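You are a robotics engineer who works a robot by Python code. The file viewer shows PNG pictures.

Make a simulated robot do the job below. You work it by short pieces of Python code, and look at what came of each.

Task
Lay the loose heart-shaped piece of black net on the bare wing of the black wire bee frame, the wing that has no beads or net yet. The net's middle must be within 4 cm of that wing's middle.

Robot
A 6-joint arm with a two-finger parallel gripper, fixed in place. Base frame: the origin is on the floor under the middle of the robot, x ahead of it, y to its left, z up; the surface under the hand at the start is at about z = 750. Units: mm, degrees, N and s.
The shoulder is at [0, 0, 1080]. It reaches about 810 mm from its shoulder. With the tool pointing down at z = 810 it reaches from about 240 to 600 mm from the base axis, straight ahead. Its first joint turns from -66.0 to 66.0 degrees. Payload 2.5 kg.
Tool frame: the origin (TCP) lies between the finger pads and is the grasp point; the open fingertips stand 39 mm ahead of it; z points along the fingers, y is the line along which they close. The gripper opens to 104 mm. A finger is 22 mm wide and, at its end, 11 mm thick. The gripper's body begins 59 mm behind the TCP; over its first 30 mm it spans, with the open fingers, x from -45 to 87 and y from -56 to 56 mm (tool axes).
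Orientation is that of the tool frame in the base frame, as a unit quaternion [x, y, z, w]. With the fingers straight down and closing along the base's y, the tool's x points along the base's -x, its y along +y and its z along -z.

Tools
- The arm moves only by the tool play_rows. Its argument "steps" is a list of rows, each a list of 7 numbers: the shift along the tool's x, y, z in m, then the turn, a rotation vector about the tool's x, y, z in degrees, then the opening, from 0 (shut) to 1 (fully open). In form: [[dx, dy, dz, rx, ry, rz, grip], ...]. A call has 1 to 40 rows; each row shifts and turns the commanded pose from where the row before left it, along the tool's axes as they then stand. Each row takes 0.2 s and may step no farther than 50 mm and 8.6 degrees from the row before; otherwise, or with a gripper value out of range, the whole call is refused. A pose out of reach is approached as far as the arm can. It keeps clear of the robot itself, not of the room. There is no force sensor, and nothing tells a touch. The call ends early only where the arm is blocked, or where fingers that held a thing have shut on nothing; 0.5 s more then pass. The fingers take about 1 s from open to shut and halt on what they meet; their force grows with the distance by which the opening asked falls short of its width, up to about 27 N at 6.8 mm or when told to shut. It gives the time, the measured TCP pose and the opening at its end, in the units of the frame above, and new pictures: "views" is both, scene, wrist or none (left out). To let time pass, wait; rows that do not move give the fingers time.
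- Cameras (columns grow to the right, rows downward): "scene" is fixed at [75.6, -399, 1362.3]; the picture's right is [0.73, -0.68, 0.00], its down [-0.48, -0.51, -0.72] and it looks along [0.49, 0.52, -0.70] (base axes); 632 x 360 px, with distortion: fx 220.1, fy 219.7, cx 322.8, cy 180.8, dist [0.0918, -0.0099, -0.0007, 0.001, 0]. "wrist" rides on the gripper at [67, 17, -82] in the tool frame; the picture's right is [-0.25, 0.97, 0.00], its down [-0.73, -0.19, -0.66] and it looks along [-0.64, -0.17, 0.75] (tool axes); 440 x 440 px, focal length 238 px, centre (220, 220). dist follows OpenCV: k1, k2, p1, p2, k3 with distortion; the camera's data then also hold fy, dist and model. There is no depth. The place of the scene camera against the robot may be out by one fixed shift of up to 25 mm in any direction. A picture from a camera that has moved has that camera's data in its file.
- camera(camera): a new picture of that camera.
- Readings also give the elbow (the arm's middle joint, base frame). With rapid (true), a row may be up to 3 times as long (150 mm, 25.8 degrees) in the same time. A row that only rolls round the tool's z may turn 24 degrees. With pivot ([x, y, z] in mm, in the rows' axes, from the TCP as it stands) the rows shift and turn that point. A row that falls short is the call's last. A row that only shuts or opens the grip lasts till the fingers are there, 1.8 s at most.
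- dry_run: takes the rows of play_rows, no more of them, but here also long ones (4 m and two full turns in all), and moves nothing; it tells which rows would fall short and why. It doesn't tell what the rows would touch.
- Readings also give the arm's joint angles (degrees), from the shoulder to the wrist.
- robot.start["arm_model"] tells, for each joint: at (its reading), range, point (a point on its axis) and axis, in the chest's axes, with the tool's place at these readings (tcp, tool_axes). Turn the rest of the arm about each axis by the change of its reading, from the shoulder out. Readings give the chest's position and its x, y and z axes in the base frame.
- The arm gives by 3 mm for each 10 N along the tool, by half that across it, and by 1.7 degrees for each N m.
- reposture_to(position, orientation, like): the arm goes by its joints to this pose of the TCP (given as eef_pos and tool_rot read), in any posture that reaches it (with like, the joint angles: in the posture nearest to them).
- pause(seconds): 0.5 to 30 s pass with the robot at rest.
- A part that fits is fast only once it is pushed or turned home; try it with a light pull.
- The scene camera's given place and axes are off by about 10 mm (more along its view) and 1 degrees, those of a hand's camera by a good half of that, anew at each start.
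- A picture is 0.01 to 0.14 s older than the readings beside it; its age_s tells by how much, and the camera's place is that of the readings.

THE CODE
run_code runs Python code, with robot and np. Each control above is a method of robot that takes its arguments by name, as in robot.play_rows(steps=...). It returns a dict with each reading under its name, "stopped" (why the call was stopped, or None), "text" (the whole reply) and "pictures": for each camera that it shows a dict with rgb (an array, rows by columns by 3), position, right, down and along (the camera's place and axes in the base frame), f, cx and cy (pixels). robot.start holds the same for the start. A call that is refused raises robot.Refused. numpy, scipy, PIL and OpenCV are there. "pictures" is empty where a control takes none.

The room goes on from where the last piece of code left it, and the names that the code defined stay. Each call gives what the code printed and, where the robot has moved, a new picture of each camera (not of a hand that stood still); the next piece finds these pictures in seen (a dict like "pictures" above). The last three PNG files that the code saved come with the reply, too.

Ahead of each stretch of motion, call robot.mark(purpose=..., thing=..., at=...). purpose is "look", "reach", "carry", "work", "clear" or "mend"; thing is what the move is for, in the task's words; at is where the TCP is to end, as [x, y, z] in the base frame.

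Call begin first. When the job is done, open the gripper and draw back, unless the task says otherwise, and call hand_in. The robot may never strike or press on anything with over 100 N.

Request:
begin()

```text
The code runs in /workdir/runs/start0.
t: 0.0
eef_pos: [364.1, 31.4, 999.4]
tool_rot: [-0.001, 1.0, 0.001, 0.001]
opening: 103.9
joint angles: [-4.9, 22.5, 0.0, 111.2, -14.1, 53.9, -9.6]
elbow: [152.2, 14.7, 1373.5]
chest position: [0.8, 0.9, 1079.7]
chest axes: [[1.0, 0.0002, 0.0], [-0.0002, 1.0, 0.0], [0.0, 0.0, 1.0]]
at 0 s; pictures: scene, wrist
```

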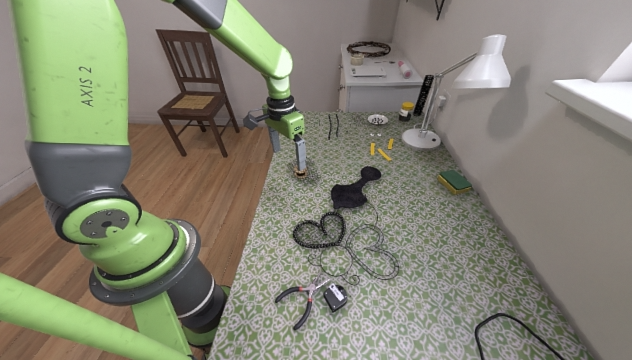

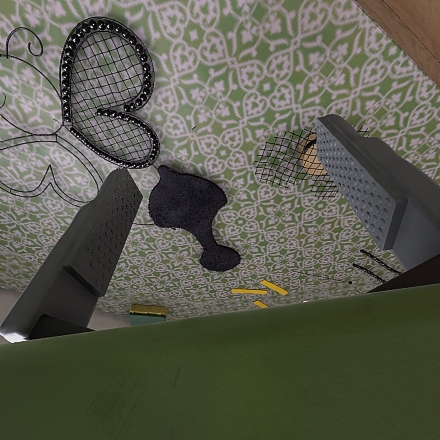

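```python
from PIL import Image
import cv2
s=robot.start
print(s.keys())
for k,v in s.items():
    if k!='pictures': print(k,v)
for k,p in s['pictures'].items():
    print(k,{a:b for a,b in p.items() if a!='rgb'})
def crop(p,box,sc,name):
    im=Image.fromarray(np.array(p['rgb']).astype(np.uint8)).crop(box)
    im=im.resize((int(im.width*sc),int(im.height*sc)),Image.BICUBIC); im.save(name)
P0=s['pictures']
crop(P0['scene'],(260,130,420,310),6,'a.png')
crop(P0['wrist'],(230,90,390,230),6,'b.png')
crop(P0['wrist'],(0,0,220,240),4,'c.png')
```

```text
dict_keys(['stopped', 'text', 't', 'eef_pos', 'tool_rot', 'opening', 'joint angles', 'elbow', 'chest position', 'chest axes', 'pictures', 'arm_model'])
stopped None
text t: 0.0
eef_pos: [364.1, 31.4, 999.4]
tool_rot: [-0.001, 1.0, 0.001, 0.001]
opening: 103.9
joint angles: [-4.9, 22.5, 0.0, 111.2, -14.1, 53.9, -9.6]
elbow: [152.2, 14.7, 1373.5]
chest position: [0.8, 0.9, 1079.7]
chest axes: [[1.0, 0.0002, 0.0], [-0.0002, 1.0, 0.0], [0.0, 0.0, 1.0]]
t 0.0
eef_pos [364.1, 31.4, 999.4]
tool_rot [-0.001, 1.0, 0.001, 0.001]
opening 103.9
joint angles [-4.9, 22.5, 0.0, 111.2, -14.1, 53.9, -9.6]
elbow [152.2, 14.7, 1373.5]
chest position [0.8, 0.9, 1079.7]
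chest axes [[1.0, 0.0002, 0.0], [-0.0002, 1.0, 0.0], [0.0, 0.0, 1.0]]
arm_model {'at': [-4.86, 22.54, 0.0, 111.24, -14.15, 53.86, -9.58], 'range': [[-64.0, 64.0], [-84.0, 118.0], [0.0, 0.0], [2.0, 147.0], [-164.0, 164.0], [-164.0, 164.0], [-172.0, 172.0]], 'point': [[0.0, 0.0, -115.0], [0.0, 0.0, 0.0], [37.8, 3.2, 91.4], [151.2, 12.9, 294.3], [232.3, 19.8, 254.3], [364.3, 31.0, 127.2], [364.4, 31.1, 63.2]], 'axis': [[0.0, 0.0, -1.0], [-0.0847, 0.9964, 0.0], [0.0, 0.0, 0.0], [-0.0847, 0.9964, 0.0], [0.7194, 0.0612, -0.6919], [0.1427, 0.8548, -0.4989], [0.0005, 0.0014, -1.0]], 'slides': [False, False, False, False, False, False, False], 'tcp': [364.4, 31.3, -81.3], 'tool_axes': [[-1.0, -0.0018, -0.0005], [-0.0018, 1.0, 0.0014], [0.0005, 0.0014, -1.0]]}
scene {'position': array([  75.6, -399. , 1362.3]), 'right': array([ 0.7314, -0.682 ,  0.    ]), 'down': array([-0.4754, -0.5098, -0.7171]), 'along': array([ 0.489 ,  0.5244, -0.697 ]), 'f': 220.1, 'cx': 322.8, 'cy': 180.8, 'fy': 219.7, 'dist': array([ 0.0918, -0.0099, -0.0007,  0.001 ,  0.    ]), 'model': 'radial', 'age_s': 0.021}
wrist {'position': array([ 296.4,   48.1, 1080.6]), 'right': array([0.2514, 0.9679, 0.0023]), 'down': array([ 0.7299, -0.1911,  0.6563]), 'along': array([ 0.6357, -0.1634, -0.7545]), 'f': 237.5, 'cx': 220.0, 'cy': 220.0, 'age_s': 0.032}
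at 0 s; pictures: a.png, b.png, c.png
```

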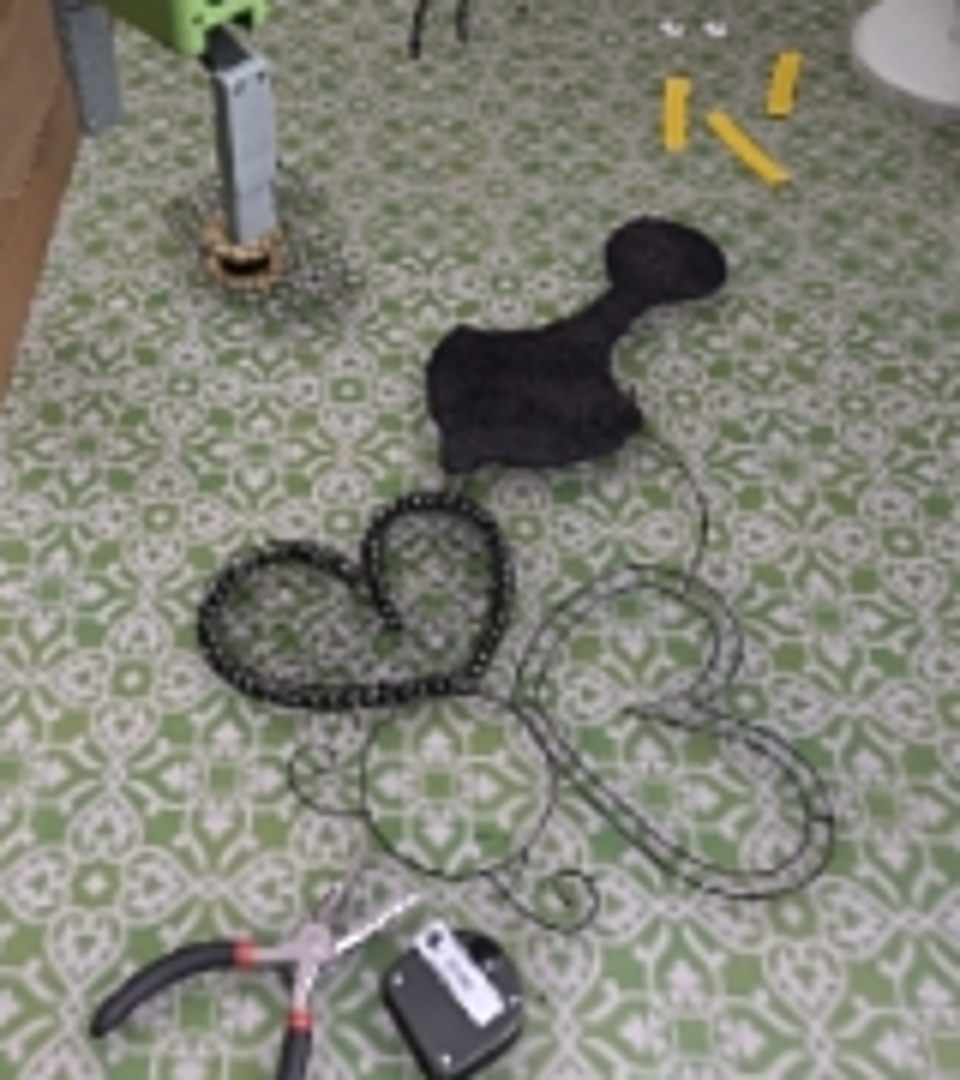

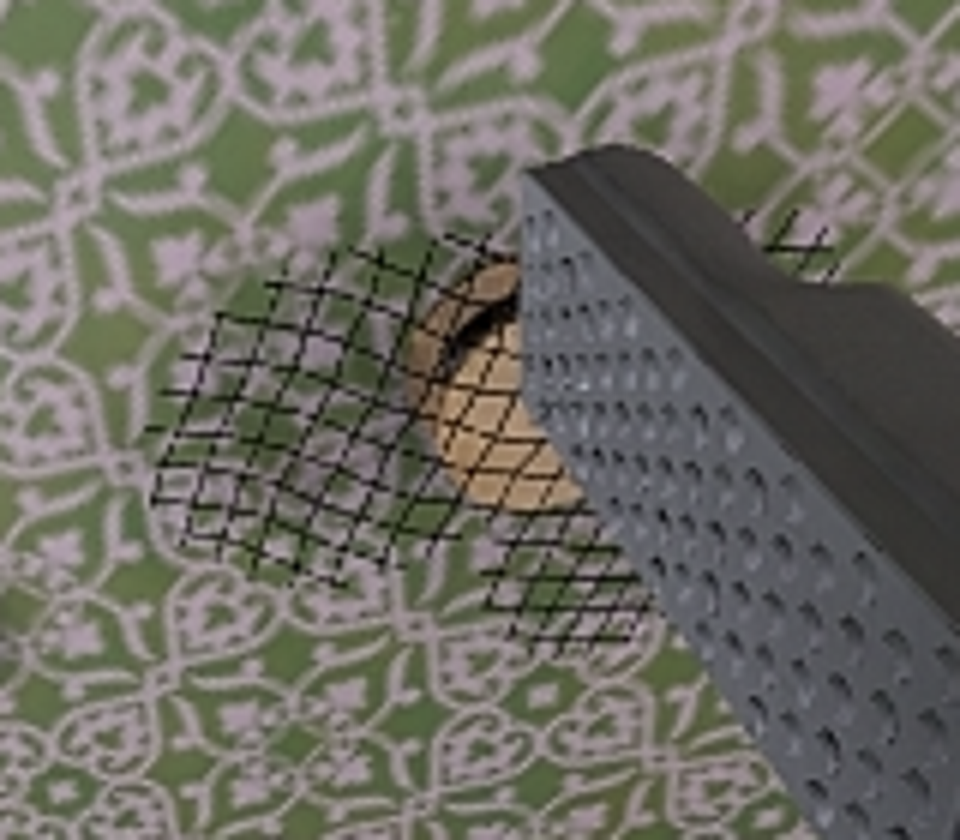

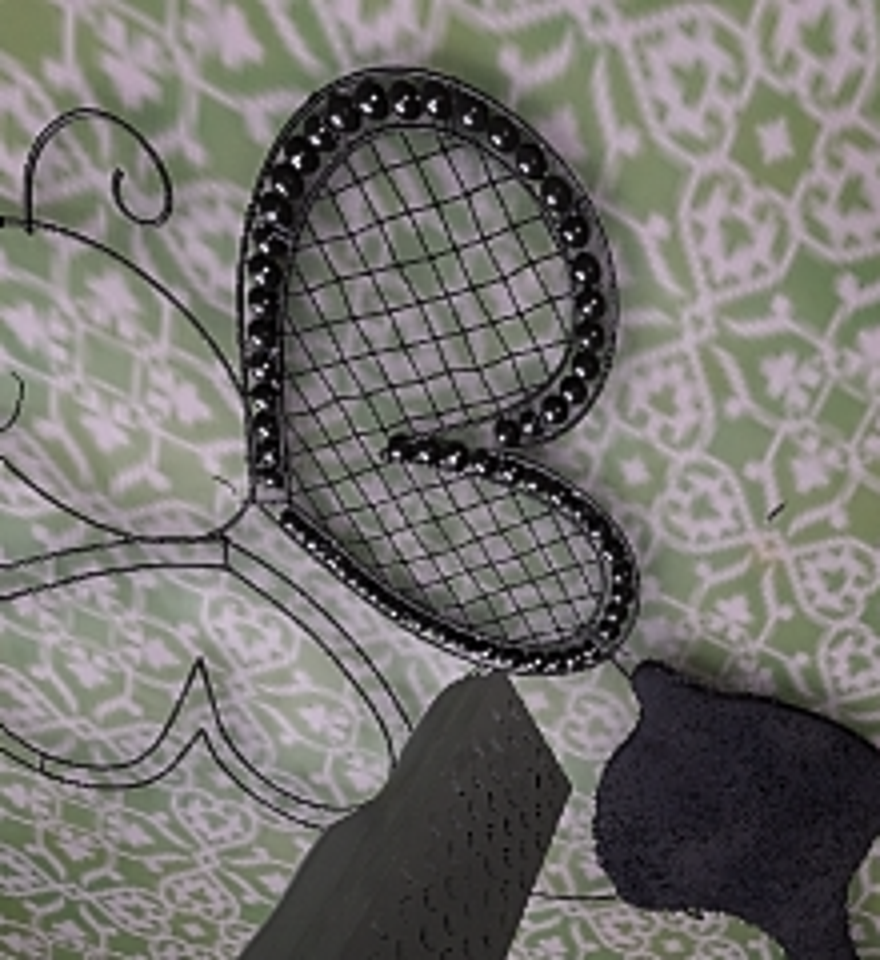

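```python
def proj(p,X):
    X=np.asarray(X,float); d=X-p['position']
    z=d@p['along']; x=d@p['right']/z; y=d@p['down']/z
    if 'dist' in p:
        k1,k2,p1,p2,k3=p['dist']; r2=x*x+y*y; f=1+k1*r2+k2*r2**2+k3*r2**3
        x,y=x*f+2*p1*x*y+p2*(r2+2*x*x), y*f+p1*(r2+2*y*y)+2*p2*x*y
    return np.stack([p['cx']+p['f']*x,p['cy']+p.get('fy',p['f'])*y],-1)
def ray(p,u,v):
    x=(u-p['cx'])/p['f']; y=(v-p['cy'])/p.get('fy',p['f'])
    if 'dist' in p:
        K=np.array([[p['f'],0,p['cx']],[0,p['fy'],p['cy']],[0,0,1]])
        x,y=cv2.undistortPoints(np.array([[[u,v]]],float),K,np.array(p['dist']))[0,0]
    d=p['along']+x*p['right']+y*p['down']; return d/np.linalg.norm(d)
def hit(p,u,v,z=750):
    d=ray(p,u,v); return p['position']+d*(z-p['position'][2])/d[2]
def tri(obs):
    A=np.zeros((3,3));b=np.zeros(3)
    for p,u,v in obs:
        d=ray(p,u,v);M=np.eye(3)-np.outer(d,d);A+=M;b+=M@p['position']
    X=np.linalg.solve(A,b); return X,[np.round(proj(p,X)-[u,v],1) for p,u,v in obs]
def ortho(p,xr,yr,z,sc,name=None,grid=50):
    # image up = +x, left=+y
    xs=np.arange(xr[1],xr[0],-1/sc); ys=np.arange(yr[1],yr[0],-1/sc)
    Y,X=np.meshgrid(ys,xs); uv=proj(p,np.stack([X,Y,np.full_like(X,z)],-1)).astype(np.float32)
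    im=cv2.remap(np.array(p['rgb']).astype(np.uint8),uv[...,0],uv[...,1],cv2.INTER_CUBIC)
    if grid:
        for x in np.arange(np.ceil(xr[0]/grid)*grid,xr[1],grid):
            r=int((xr[1]-x)*sc); cv2.line(im,(0,r),(12,r),(255,255,0),1); cv2.putText(im,str(int(x)),(14,r+4),0,.45,(255,255,0),1)
            for y in np.arange(np.ceil(yr[0]/grid)*grid,yr[1],grid):
                c=int((yr[1]-y)*sc); cv2.drawMarker(im,(c,r),(255,0,0),0,7)
        for y in np.arange(np.ceil(yr[0]/grid)*grid,yr[1],grid):
            c=int((yr[1]-y)*sc); cv2.putText(im,str(int(y)),(c-12,14),0,.45,(255,255,0),1)
    if name: Image.fromarray(im).save(name)
    return im
a=ortho(P0['scene'],(230,660),(-330,270),750,1.8,'a.png')
b=ortho(P0['wrist'],(230,660),(-330,270),750,1.8,'b.png')
```

```text
at 0 s; pictures: a.png, b.png
```

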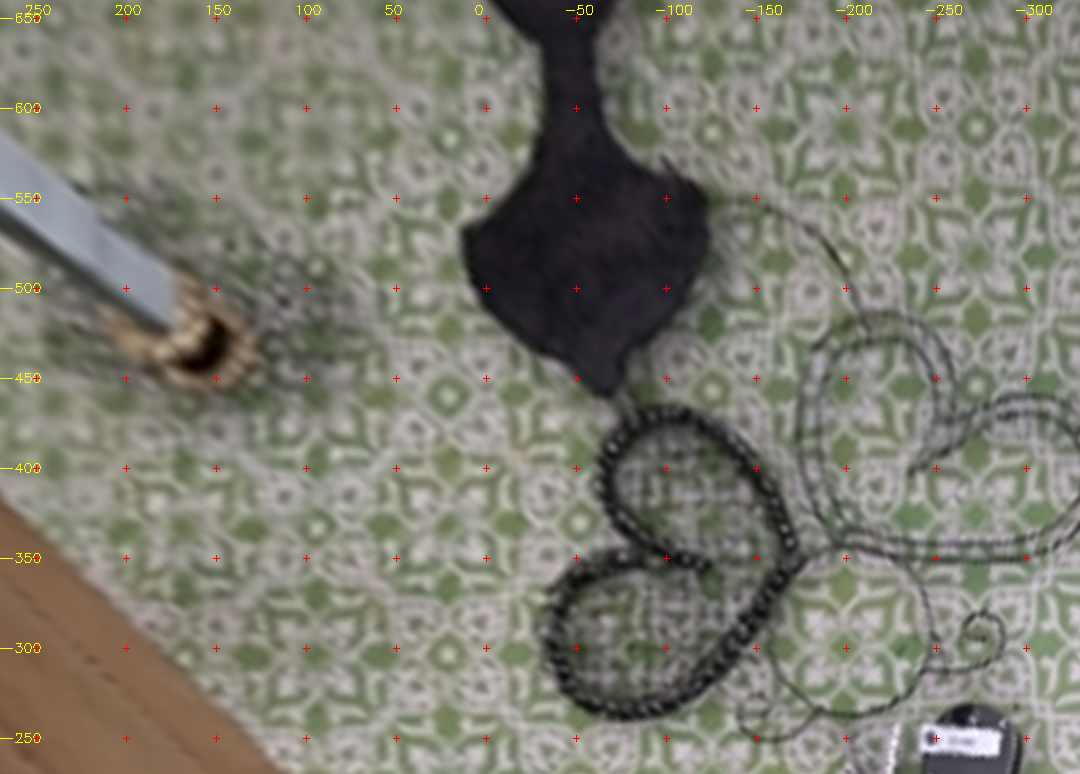

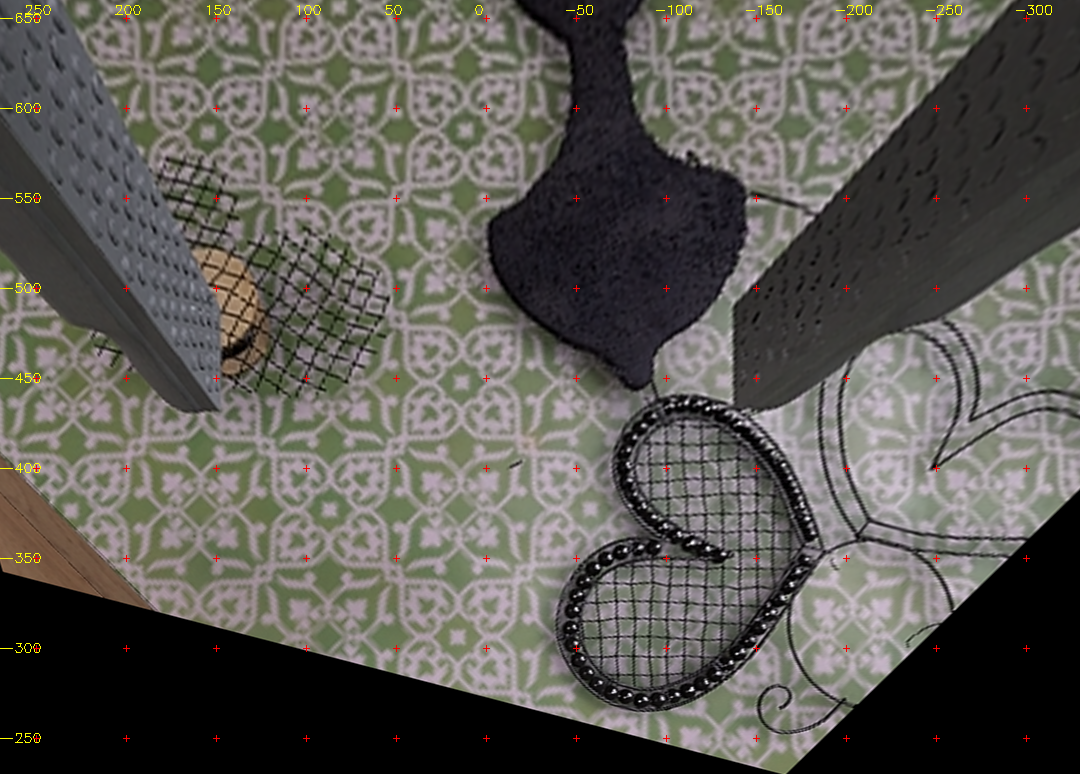

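```python
from scipy.spatial.transform import Rotation as Rot, Slerp
cur={'p':np.array(s['eef_pos'],float),'R':Rot.from_quat(s['tool_rot'])}
Rdown=Rot.from_quat([0,1,0,0])
def Ryaw(a): return Rot.from_euler('z',a,degrees=True)*Rdown
def rows_from(poses,grips):
    p,R=cur['p'],cur['R']; rows=[]
    for (q,S),g in zip(poses,grips):
        rows.append([*(R.inv().apply(q-p)/1000),*(R.inv()*S).as_rotvec(degrees=True),float(g)]); p,R=q,S
    return [[float(x) for x in r] for r in rows]
def ease(n):
    t=np.arange(1,n+1)/n; return t*t*(3-2*t)
def line(p1,R1,n):
    sl=Slerp([0,1],Rot.concatenate([cur['R'],R1])); p1=np.array(p1,float)
    return [(cur['p']+(p1-cur['p'])*e,sl(min(e,1))) for e in ease(n)]
def play(poses,grips,views='both'):
    if np.isscalar(grips): grips=[grips]*len(poses)
    r=robot.play_rows(steps=rows_from(poses,grips),views=views)
    print(r['text'])
    if r['stopped']: cur['p']=np.array(r['eef_pos'],float);cur['R']=Rot.from_quat(r['tool_rot'])
    else: cur['p'],cur['R']=poses[-1]
    return r
tgt=[470,90,875]
ps=line(tgt,Ryaw(90),16)
print(robot.dry_run(steps=rows_from(ps,[1]*16))['text'])
robot.mark(purpose='reach',thing='heart-shaped piece of black net',at=tgt)
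r1=play(ps,1)
P1=r1['pictures']
crop(P1['wrist'],(0,0,440,440),2.4,'a.png')
crop(P1['scene'],(260,130,420,310),6,'b.png')
```

```text
every row is in reach
t: 3.6
eef_pos: [469.9, 90.0, 874.6]
tool_rot: [-0.705, 0.709, 0.002, -0.002]
opening: 103.9
joint angles: [-10.9, 51.8, 0.0, 85.4, -13.2, 50.2, -92.0]
elbow: [270.5, 51.2, 1259.6]
joints allow a turn about the tool's z of: [260.0, -80.0]
chest position: [0.8, 0.9, 1079.7]
chest axes: [[1.0, 0.0, 0.0], [0.0, 1.0, 0.0], [0.0, 0.0, 1.0]]
at 4 s; pictures: scene, wrist, a.png, b.png
```

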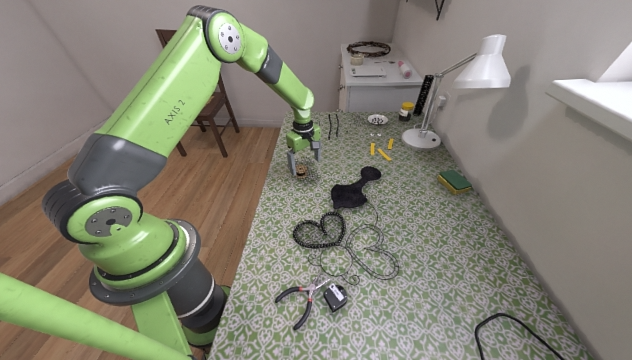

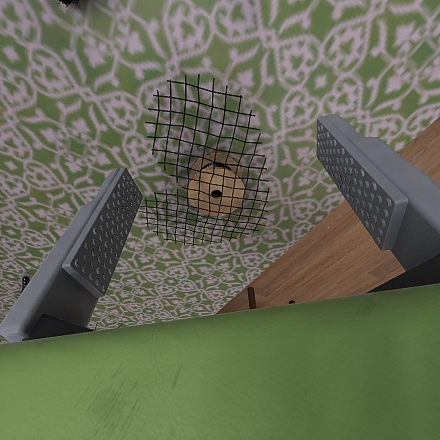

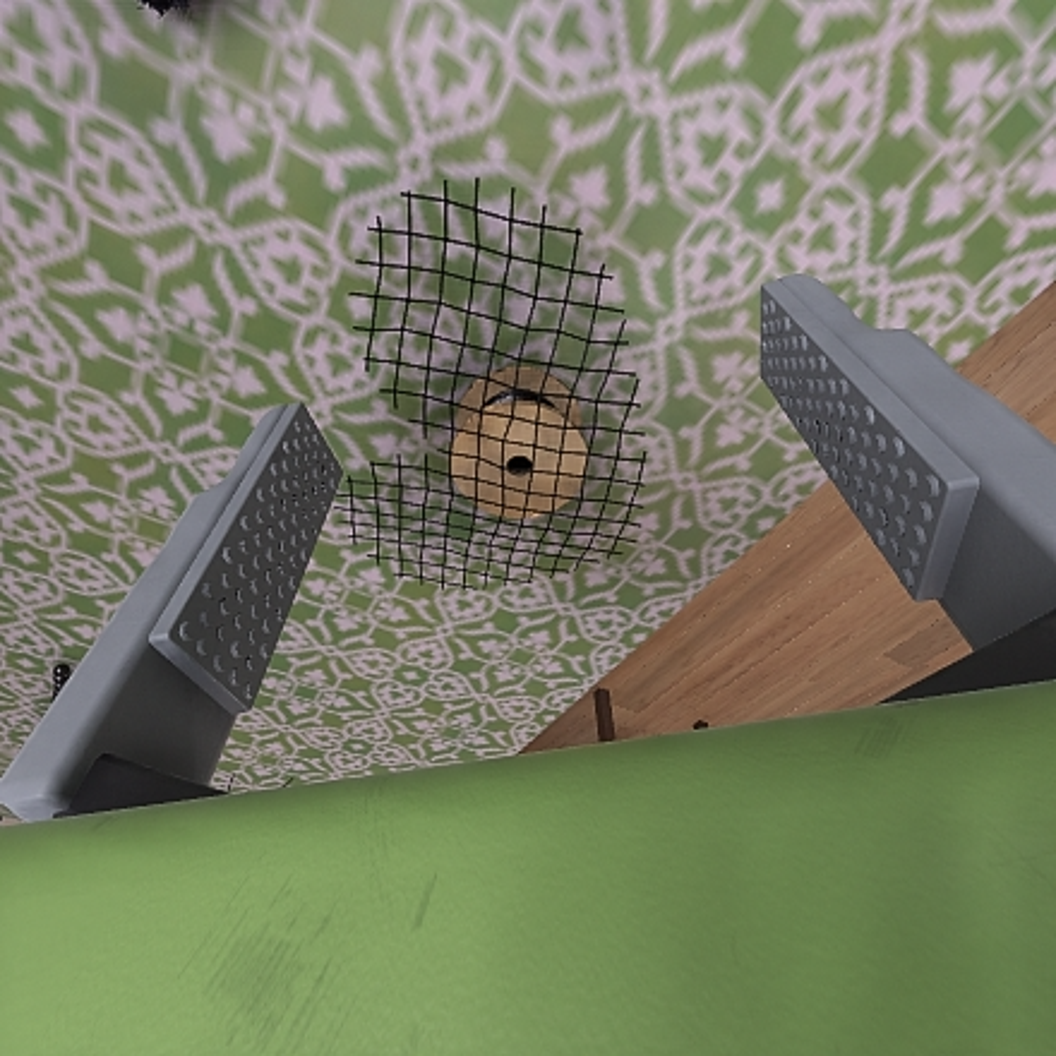

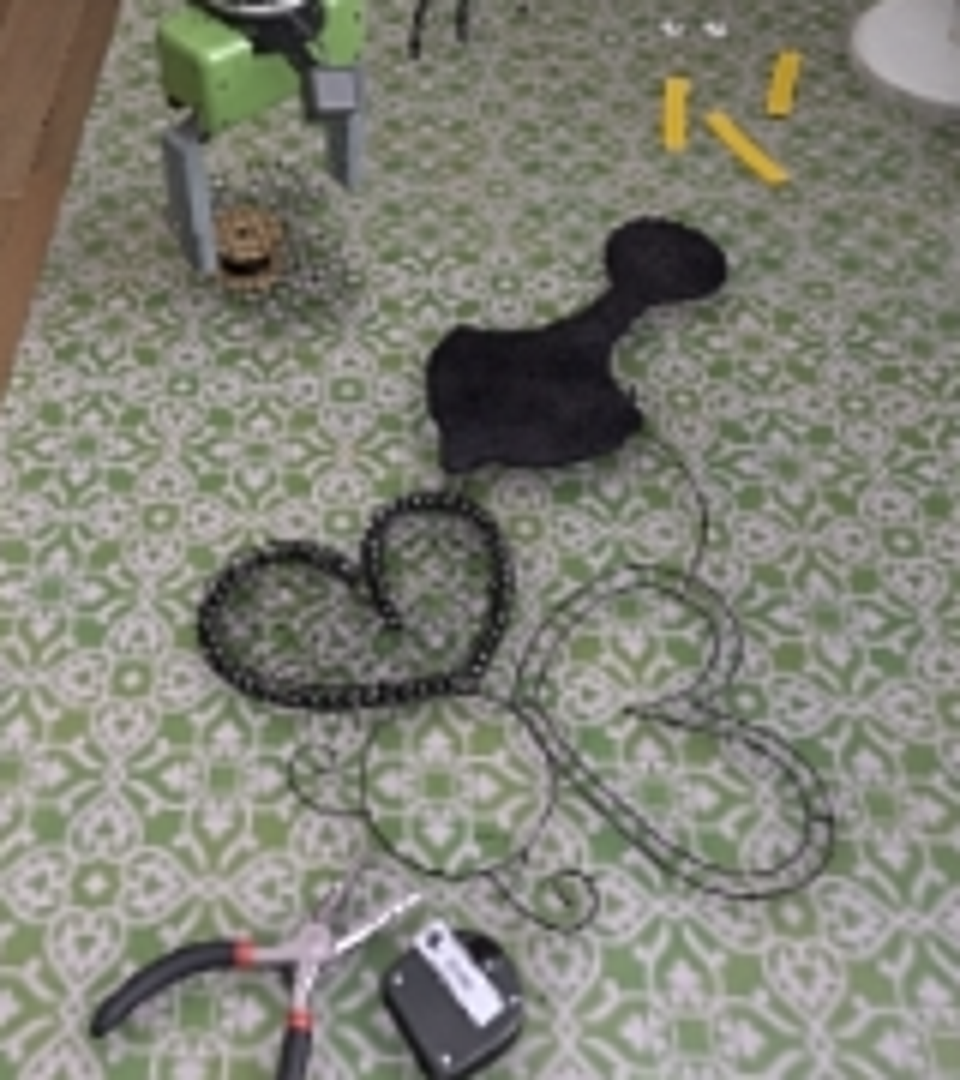

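```python
W0,W1=P0['wrist'],P1['wrist']
print({a:b for a,b in W1.items() if a!='rgb'})
a=ortho(W0,(400,570),(40,230),775,5.5,'a.png',grid=20)
b=ortho(W1,(400,570),(40,230),775,5.5,'b.png',grid=20)
# table height from pattern match
def g(im): return cv2.cvtColor(im,cv2.COLOR_RGB2GRAY).astype(np.float32)
for (xr,yr) in [((350,420),(20,100)),((350,420),(90,160)),((430,540),(10,48)),((550,610),(20,100))]:
  for z in (744,747,750,753,756):
    A=g(ortho(W0,(xr[0]-12,xr[1]+12),(yr[0]-12,yr[1]+12),z,3,grid=0));B=g(ortho(W1,xr,yr,z,3,grid=0))
    m=cv2.matchTemplate(A,B,cv2.TM_CCOEFF_NORMED);_,mx,_,l=cv2.minMaxLoc(m)
    print(xr,yr,z,round(mx,2),'W0-W1 dx,dy',round(12-l[1]/3,1),round(12-l[0]/3,1))
```

```text
{'position': array([452.8,  23.6, 957.9]), 'right': array([-0.9664,  0.2568,  0.0062]), 'down': array([0.1983, 0.73  , 0.654 ]), 'along': array([ 0.1634,  0.6333, -0.7565]), 'f': 237.5, 'cx': 220.0, 'cy': 220.0, 'age_s': 0.039}
(350, 420) (20, 100) 744 0.19 W0-W1 dx,dy -6.3 5.0
(350, 420) (20, 100) 747 0.2 W0-W1 dx,dy -8.0 5.7
(350, 420) (20, 100) 750 0.22 W0-W1 dx,dy -9.7 6.0
(350, 420) (20, 100) 753 0.23 W0-W1 dx,dy -11.3 6.3
(350, 420) (20, 100) 756 0.18 W0-W1 dx,dy -12.0 6.7
(350, 420) (90, 160) 744 0.57 W0-W1 dx,dy -6.7 4.3
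(350, 420) (90, 160) 747 0.57 W0-W1 dx,dy -8.3 5.0
(350, 420) (90, 160) 750 0.57 W0-W1 dx,dy -10.0 5.7
(350, 420) (90, 160) 753 0.56 W0-W1 dx,dy -11.7 6.3
(350, 420) (90, 160) 756 0.45 W0-W1 dx,dy -12.0 7.0
(430, 540) (10, 48) 744 0.37 W0-W1 dx,dy -8.7 5.3
(430, 540) (10, 48) 747 0.38 W0-W1 dx,dy -9.7 5.3
(430, 540) (10, 48) 750 0.39 W0-W1 dx,dy -11.0 5.7
(430, 540) (10, 48) 753 0.39 W0-W1 dx,dy -12.0 6.0
(430, 540) (10, 48) 756 0.33 W0-W1 dx,dy -12.0 6.0
(550, 610) (20, 100) 744 0.89 W0-W1 dx,dy -12.0 4.3
(550, 610) (20, 100) 747 0.85 W0-W1 dx,dy -12.0 4.7
(550, 610) (20, 100) 750 0.72 W0-W1 dx,dy -12.0 5.0
(550, 610) (20, 100) 753 0.53 W0-W1 dx,dy -12.0 5.3
(550, 610) (20, 100) 756 0.34 W0-W1 dx,dy -12.0 6.0
at 4 s; pictures: a.png, b.png
```

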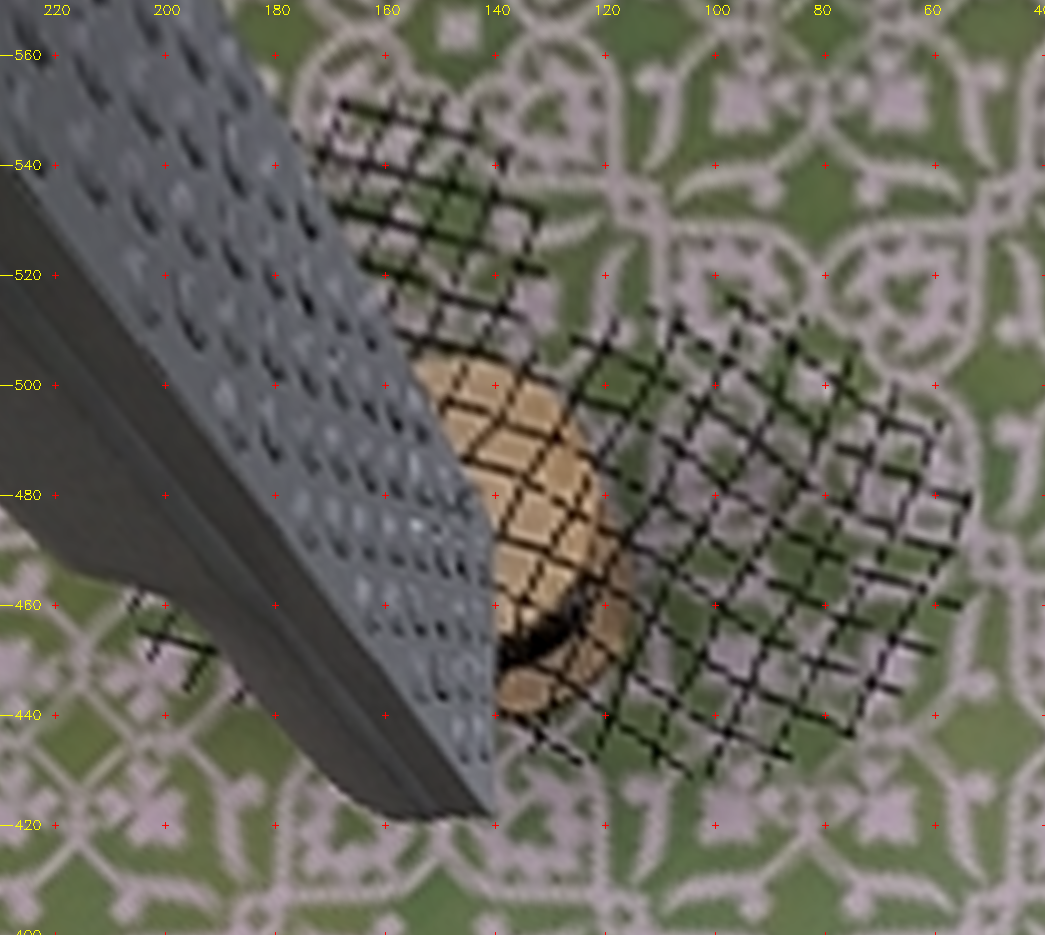

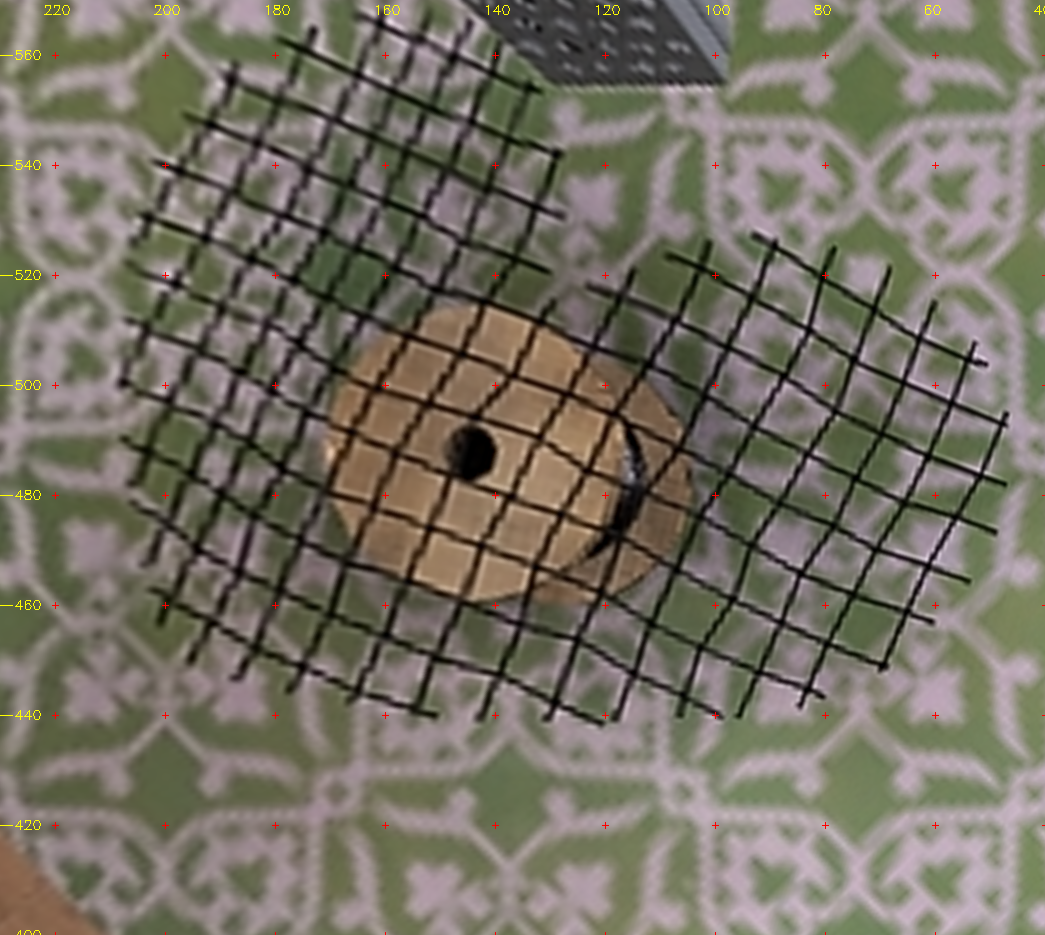

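```python
from scipy.optimize import least_squares
def matches(A_,B_,xr,yr,z=750,half=18,srch=22,step=20,thr=0.75,sc=2):
    m_=half+srch
    XR=(xr[0]-m_,xr[1]+m_);YR=(yr[0]-m_,yr[1]+m_)
    A=g(ortho(A_,XR,YR,z,sc,grid=0));B=g(ortho(B_,XR,YR,z,sc,grid=0))
    A=cv2.GaussianBlur(A,(0,0),1.5);B=cv2.GaussianBlur(B,(0,0),1.5)
    out=[]
    for x in np.arange(xr[0]+1,xr[1],step):
        for y in np.arange(yr[0]+1,yr[1],step):
            r=int((XR[1]-x)*sc);c=int((YR[1]-y)*sc);h=half*sc;H=m_*sc
            t=B[r-h:r+h+1,c-h:c+h+1];S=A[r-H:r+H+1,c-H:c+H+1]
            if t.min()<45 or t.std()<10: continue
            m=cv2.matchTemplate(S,t,cv2.TM_CCOEFF_NORMED);_,mx,_,(j,i)=cv2.minMaxLoc(m)
            if mx<thr or i in(0,m.shape[0]-1) or j in(0,m.shape[1]-1): continue
            di=.5*(m[i-1,j]-m[i+1,j])/(m[i-1,j]-2*mx+m[i+1,j]);dj=.5*(m[i,j-1]-m[i,j+1])/(m[i,j-1]-2*mx+m[i,j+1])
            dx=srch-(i+di)/sc;dy=srch-(j+dj)/sc
            out.append([*proj(A_,[x+dx,y+dy,z]),*proj(B_,[x,y,z]),x,y,dx,dy,mx])
    return np.array(out)
M=matches(W0,W1,(320,680),(-40,220))
print(len(M)); np.set_printoptions(suppress=True,precision=2,linewidth=150)
def corr(p,r,par):
    R=Rot.from_quat(r['tool_rot']); D=Rot.from_rotvec(R.apply(par[:3]),degrees=True)
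    q=dict(p); q['position']=p['position']+R.apply(par[3:6])
    for k in('right','down','along'): q[k]=D.apply(p[k])
    return q
def res(par):
    a=corr(W0,s,par);b=corr(W1,r1,par)
    e=[(hit(a,m[0],m[1],par[6])-hit(b,m[2],m[3],par[6]))[:2]/0.7 for m in M]
    return np.r_[np.ravel(e),par[:3]/0.6,par[3:6]/4,(par[6]-750)/3]
f=least_squares(res,np.r_[np.zeros(6),750],loss='soft_l1');par=f.x
print(par,np.median(np.abs(f.fun[:-7]))*.7)
C0,C1=corr(W0,s,par),corr(W1,r1,par)
R=Rot.from_quat(r1['tool_rot'])
for X in ([11,52,39],[-11,52,39],[11,-52,39],[-11,-52,39]):
    Xw=np.array(r1['eef_pos'])+R.apply(X);print(X,proj(W1,Xw),proj(C1,Xw))
a=ortho(C0,(400,570),(40,230),775,5.5,'a.png',grid=20)
b=ortho(C1,(400,570),(40,230),775,5.5,'b.png',grid=20)
crop(W1,(90,90,370,240),4,'c.png')
```

```text
54
[ -0.51  -0.91   0.06  -3.89  -1.2    1.   750.56] 0.11012926965654657
[11, 52, 39] [312.69 130.1 ] [312.91 118.52]
[-11, 52, 39] [312.84 167.48] [312.89 157.85]
[11, -52, 39] [129.18 175.02] [124.02 167.08]
[-11, -52, 39] [146.06 204.12] [142.04 197.43]
at 4 s; pictures: a.png, b.png, c.png
```

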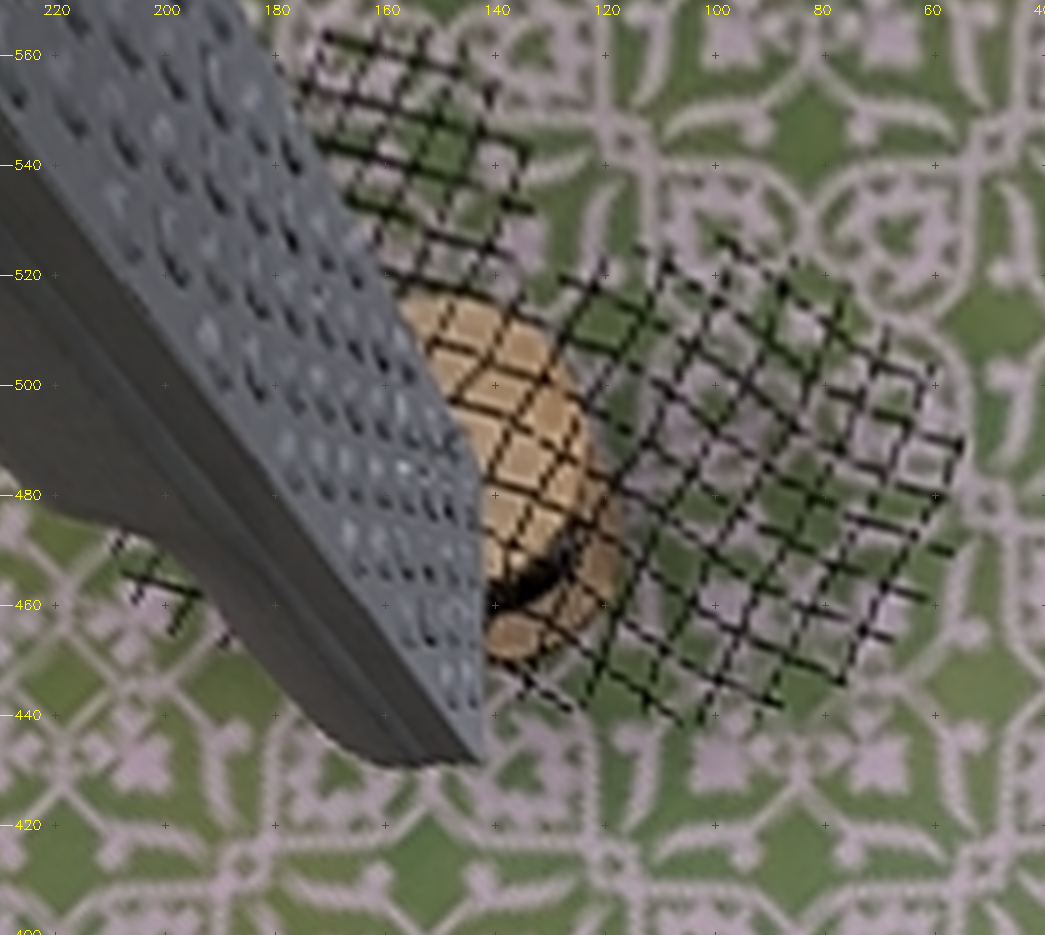

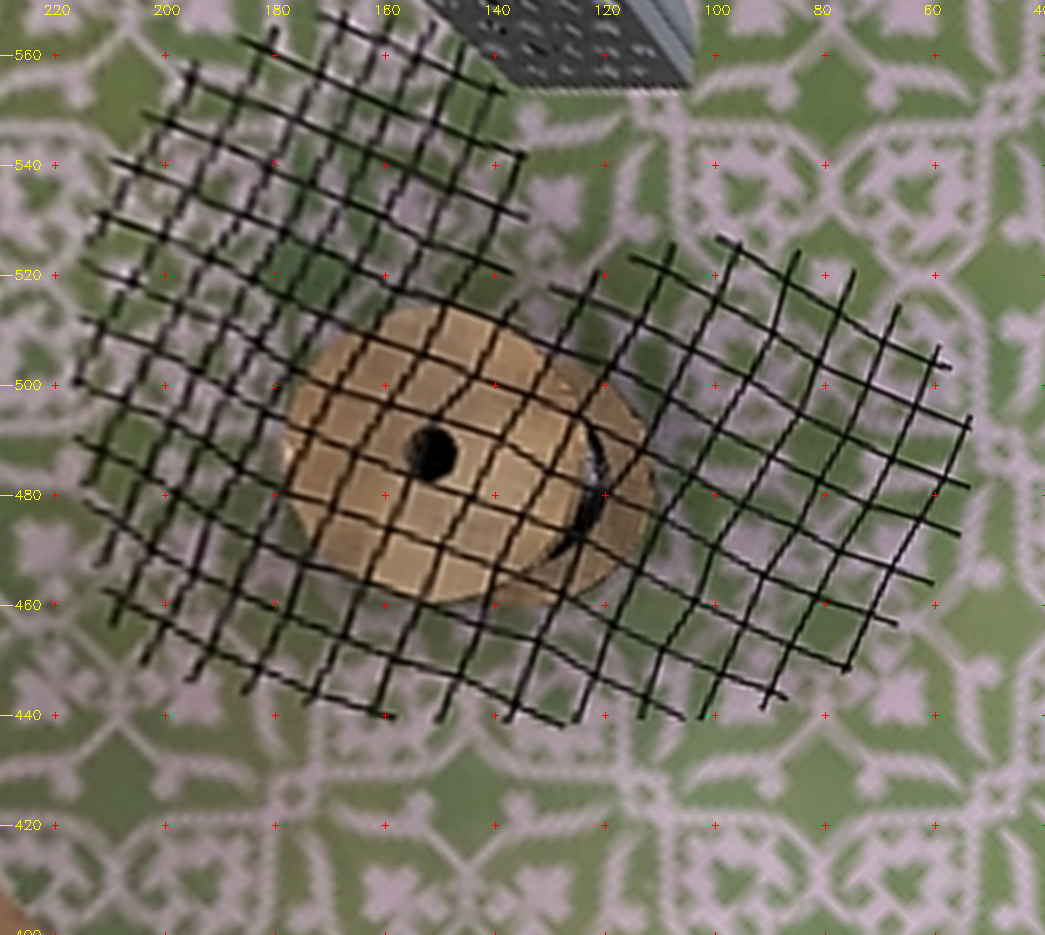

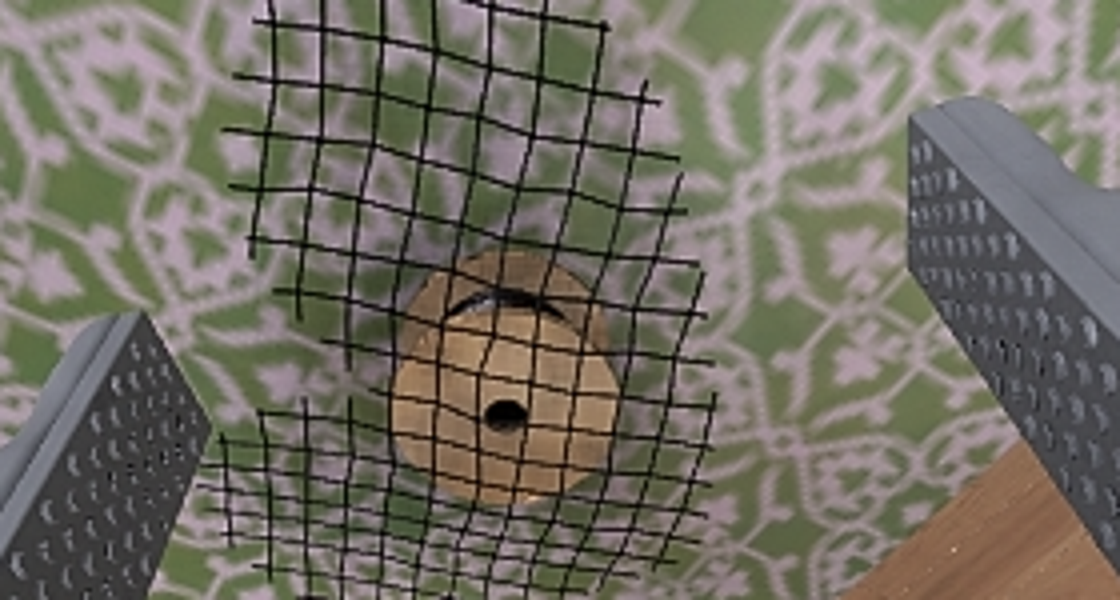

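```python
tips=[([11,52,39],(317,119)),([-11,52,39],(317,157)),([11,-52,39],(125.3,167.6)),([-11,-52,39],(142.3,196.3))]
def res2(par):
    b=corr(W1,r1,par)
    return np.r_[res(par),np.ravel([(proj(b,np.array(r1['eef_pos'])+R.apply(X))-uv)/1.2 for X,uv in tips])]
f=least_squares(res2,par,loss='soft_l1');par=f.x;print(par,f.fun[-8:]*1.2)
C0,C1=corr(W0,s,par),corr(W1,r1,par)
old=np.array([-0.51,-0.91,0.06,-3.89,-1.2,1.,750.56]);O0,O1=corr(W0,s,old),corr(W1,r1,old)
def o2w(c,r): return [570-r/5.5,230-c/5.5,775]
for a_,b_ in [((845,683),(848,668)),((962,443),(969,424)),((728,240),(738,247)),((527,152),(521,155)),((325,37),(345,22)),((130,573),(125,597)),((765,700),(771,692)),((560,432),(573,470))]:
    X,e=tri([(C0,*proj(O0,o2w(*a_))),(C1,*proj(O1,o2w(*b_)))]);print(X,e)
a=ortho(C0,(310,540),(-370,-130),753,4.3,'a.png',grid=20)
# register scene cam to the corrected wrist view
S0=P1['scene']
MS=matches(S0,C0,(300,660),(-330,60),half=25,srch=28,step=25,thr=0.7)
print(len(MS)); print(MS[:,4:])
```

```text
[ -0.6   -0.94  -0.22  -3.89  -2.28   1.58 749.32] [-2.46 -0.25 -2.86  1.21 -0.94 -0.82 -0.01  1.05]
[448.82  77.27 768.47] [array([0.1, 0. ]), array([ 0. , -0.3])]
[495.61  55.61 764.77] [array([-0.1,  0. ]), array([0. , 0.2])]
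[526.52  97.56 773.28] [array([-0.6, -0.3]), array([-0.2,  1.2])]
[540.9  134.39 776.43] [array([0.1, 0.1]), array([ 0.1, -0.2])]
[572.71 176.33 763.35] [array([-0.,  0.]), array([ 0., -0.])]
[461.64 203.05 779.91] [array([-0.6, -0.4]), array([-0.3,  0.8])]
[444.48  91.41 770.5 ] [array([-0.2, -0. ]), array([-0. ,  0.3])]
[484.84 124.39 781.98] [array([-1.6, -0.8]), array([-0.6,  2.9])]
35
[[ 326.     -4.    -18.8     3.95    0.87]
 [ 326.     21.    -19.09    4.07    0.81]
 [ 326.     46.    -19.51    4.58    0.83]
 [ 351.     -4.    -18.45    4.1     0.87]
 [ 351.     21.    -18.62    4.48    0.86]
 [ 351.     46.    -18.96    4.92    0.84]
 [ 376.     -4.    -18.35    4.24    0.85]
 [ 376.     21.    -18.53    4.7     0.86]
 [ 376.     46.    -18.76    4.98    0.81]
 [ 401.    -29.    -17.44    4.37    0.83]
 [ 401.     -4.    -17.66    4.65    0.82]
 [ 401.     21.    -18.13    5.04    0.87]
 [ 401.     46.    -18.48    5.19    0.85]
 [ 426.    -29.    -16.91    4.77    0.81]
 [ 426.     -4.    -17.41    4.97    0.79]
 [ 426.     21.    -17.94    5.19    0.81]
 [ 426.     46.    -18.22    5.66    0.82]
 [ 451.     -4.    -17.27    5.17    0.78]
 [ 451.     46.    -17.78    5.98    0.78]
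 [ 476.     21.    -17.24    5.58    0.75]
 [ 501.   -329.    -11.66    1.07    0.91]
 [ 551.     46.    -17.14    6.83    0.76]
 [ 576.     46.    -16.99    7.14    0.74]
 [ 601.   -179.    -12.87    5.12    0.84]
 [ 601.   -154.    -13.35    5.33    0.8 ]
 [ 601.     46.    -17.11    7.16    0.71]
 [ 626.   -179.    -12.81    5.37    0.81]
 [ 626.   -154.    -13.35    5.65    0.79]
 [ 626.   -129.    -13.84    5.84    0.79]
 [ 626.     -4.    -15.89    6.92    0.75]
 [ 651.   -204.    -12.33    5.36    0.81]
 [ 651.   -179.    -13.      5.59    0.81]
 [ 651.   -154.    -13.36    5.93    0.84]
 [ 651.   -129.    -13.64    6.29    0.81]
 [ 651.     21.    -16.6     6.73    0.7 ]]
at 4 s; pictures: a.png
```

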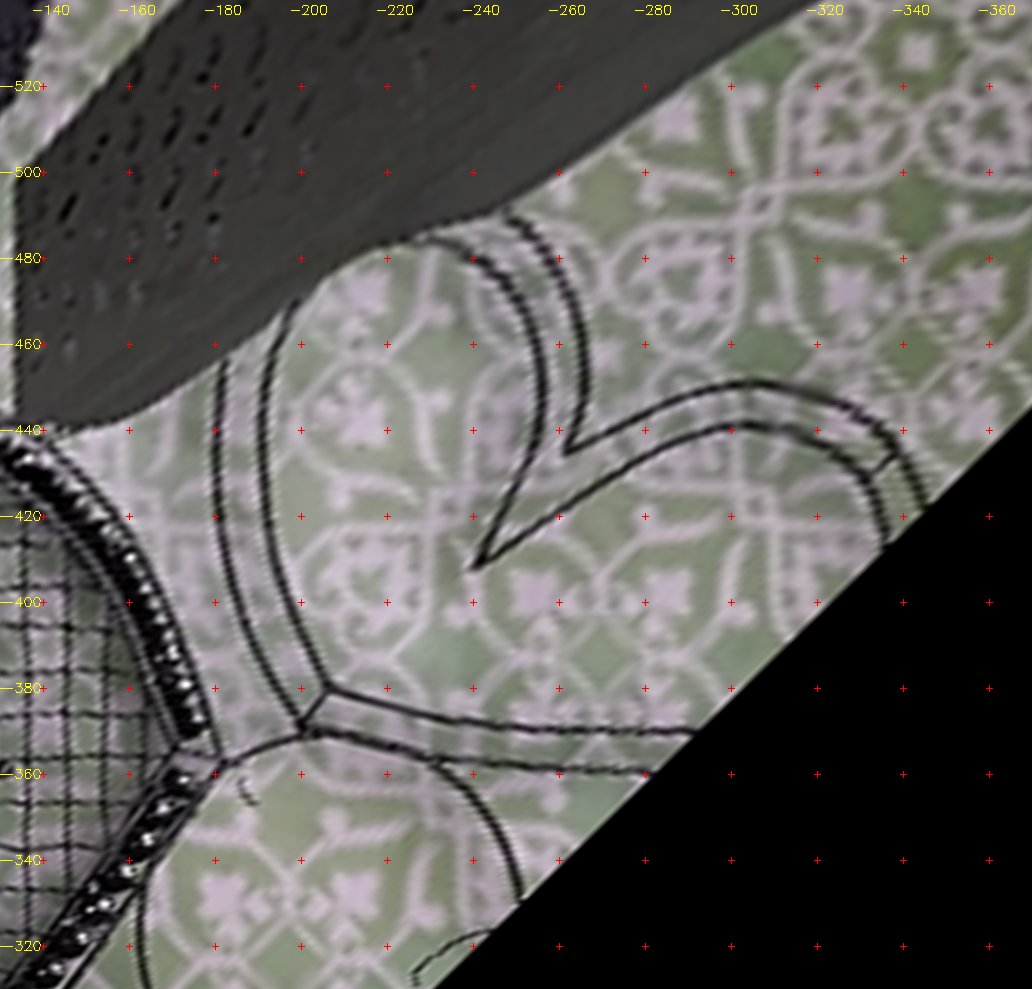

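```python
def corrS(p,q):
    D=Rot.from_rotvec(q[:3],degrees=True);o=dict(p);o['position']=p['position']+q[3:6]
    for k in('right','down','along'): o[k]=D.apply(p[k])
    return o
XS=np.array([hit(C0,m[2],m[3],750) for m in MS])
fS=least_squares(lambda q:np.r_[np.ravel(proj(corrS(S0,q),XS)-MS[:,:2])/0.15,q[:3]/1,q[3:]/15],np.zeros(6),loss='soft_l1')
qS=fS.x;print(qS,np.abs(fS.fun[:-6]).max()*.15)
CS=corrS(S0,qS)
a=ortho(CS,(310,540),(-370,-130),753,4.3,'a.png',grid=20)
b=ortho(C0,(310,540),(-370,-130),753,4.3,grid=0)
Image.fromarray(np.dstack([g(a),g(b),g(b)]).astype(np.uint8)).save('b.png')
A=ortho(C0,(425,540),(45,140),771,6,grid=20);B=ortho(C1,(425,540),(45,140),771,6,grid=20)
Image.fromarray(np.hstack([A,B])).save('c.png')
```

```text
[  0.12  -0.39  -0.87  12.12   4.37 -11.53] 0.18352339026370149
at 4 s; pictures: a.png, b.png, c.png
```

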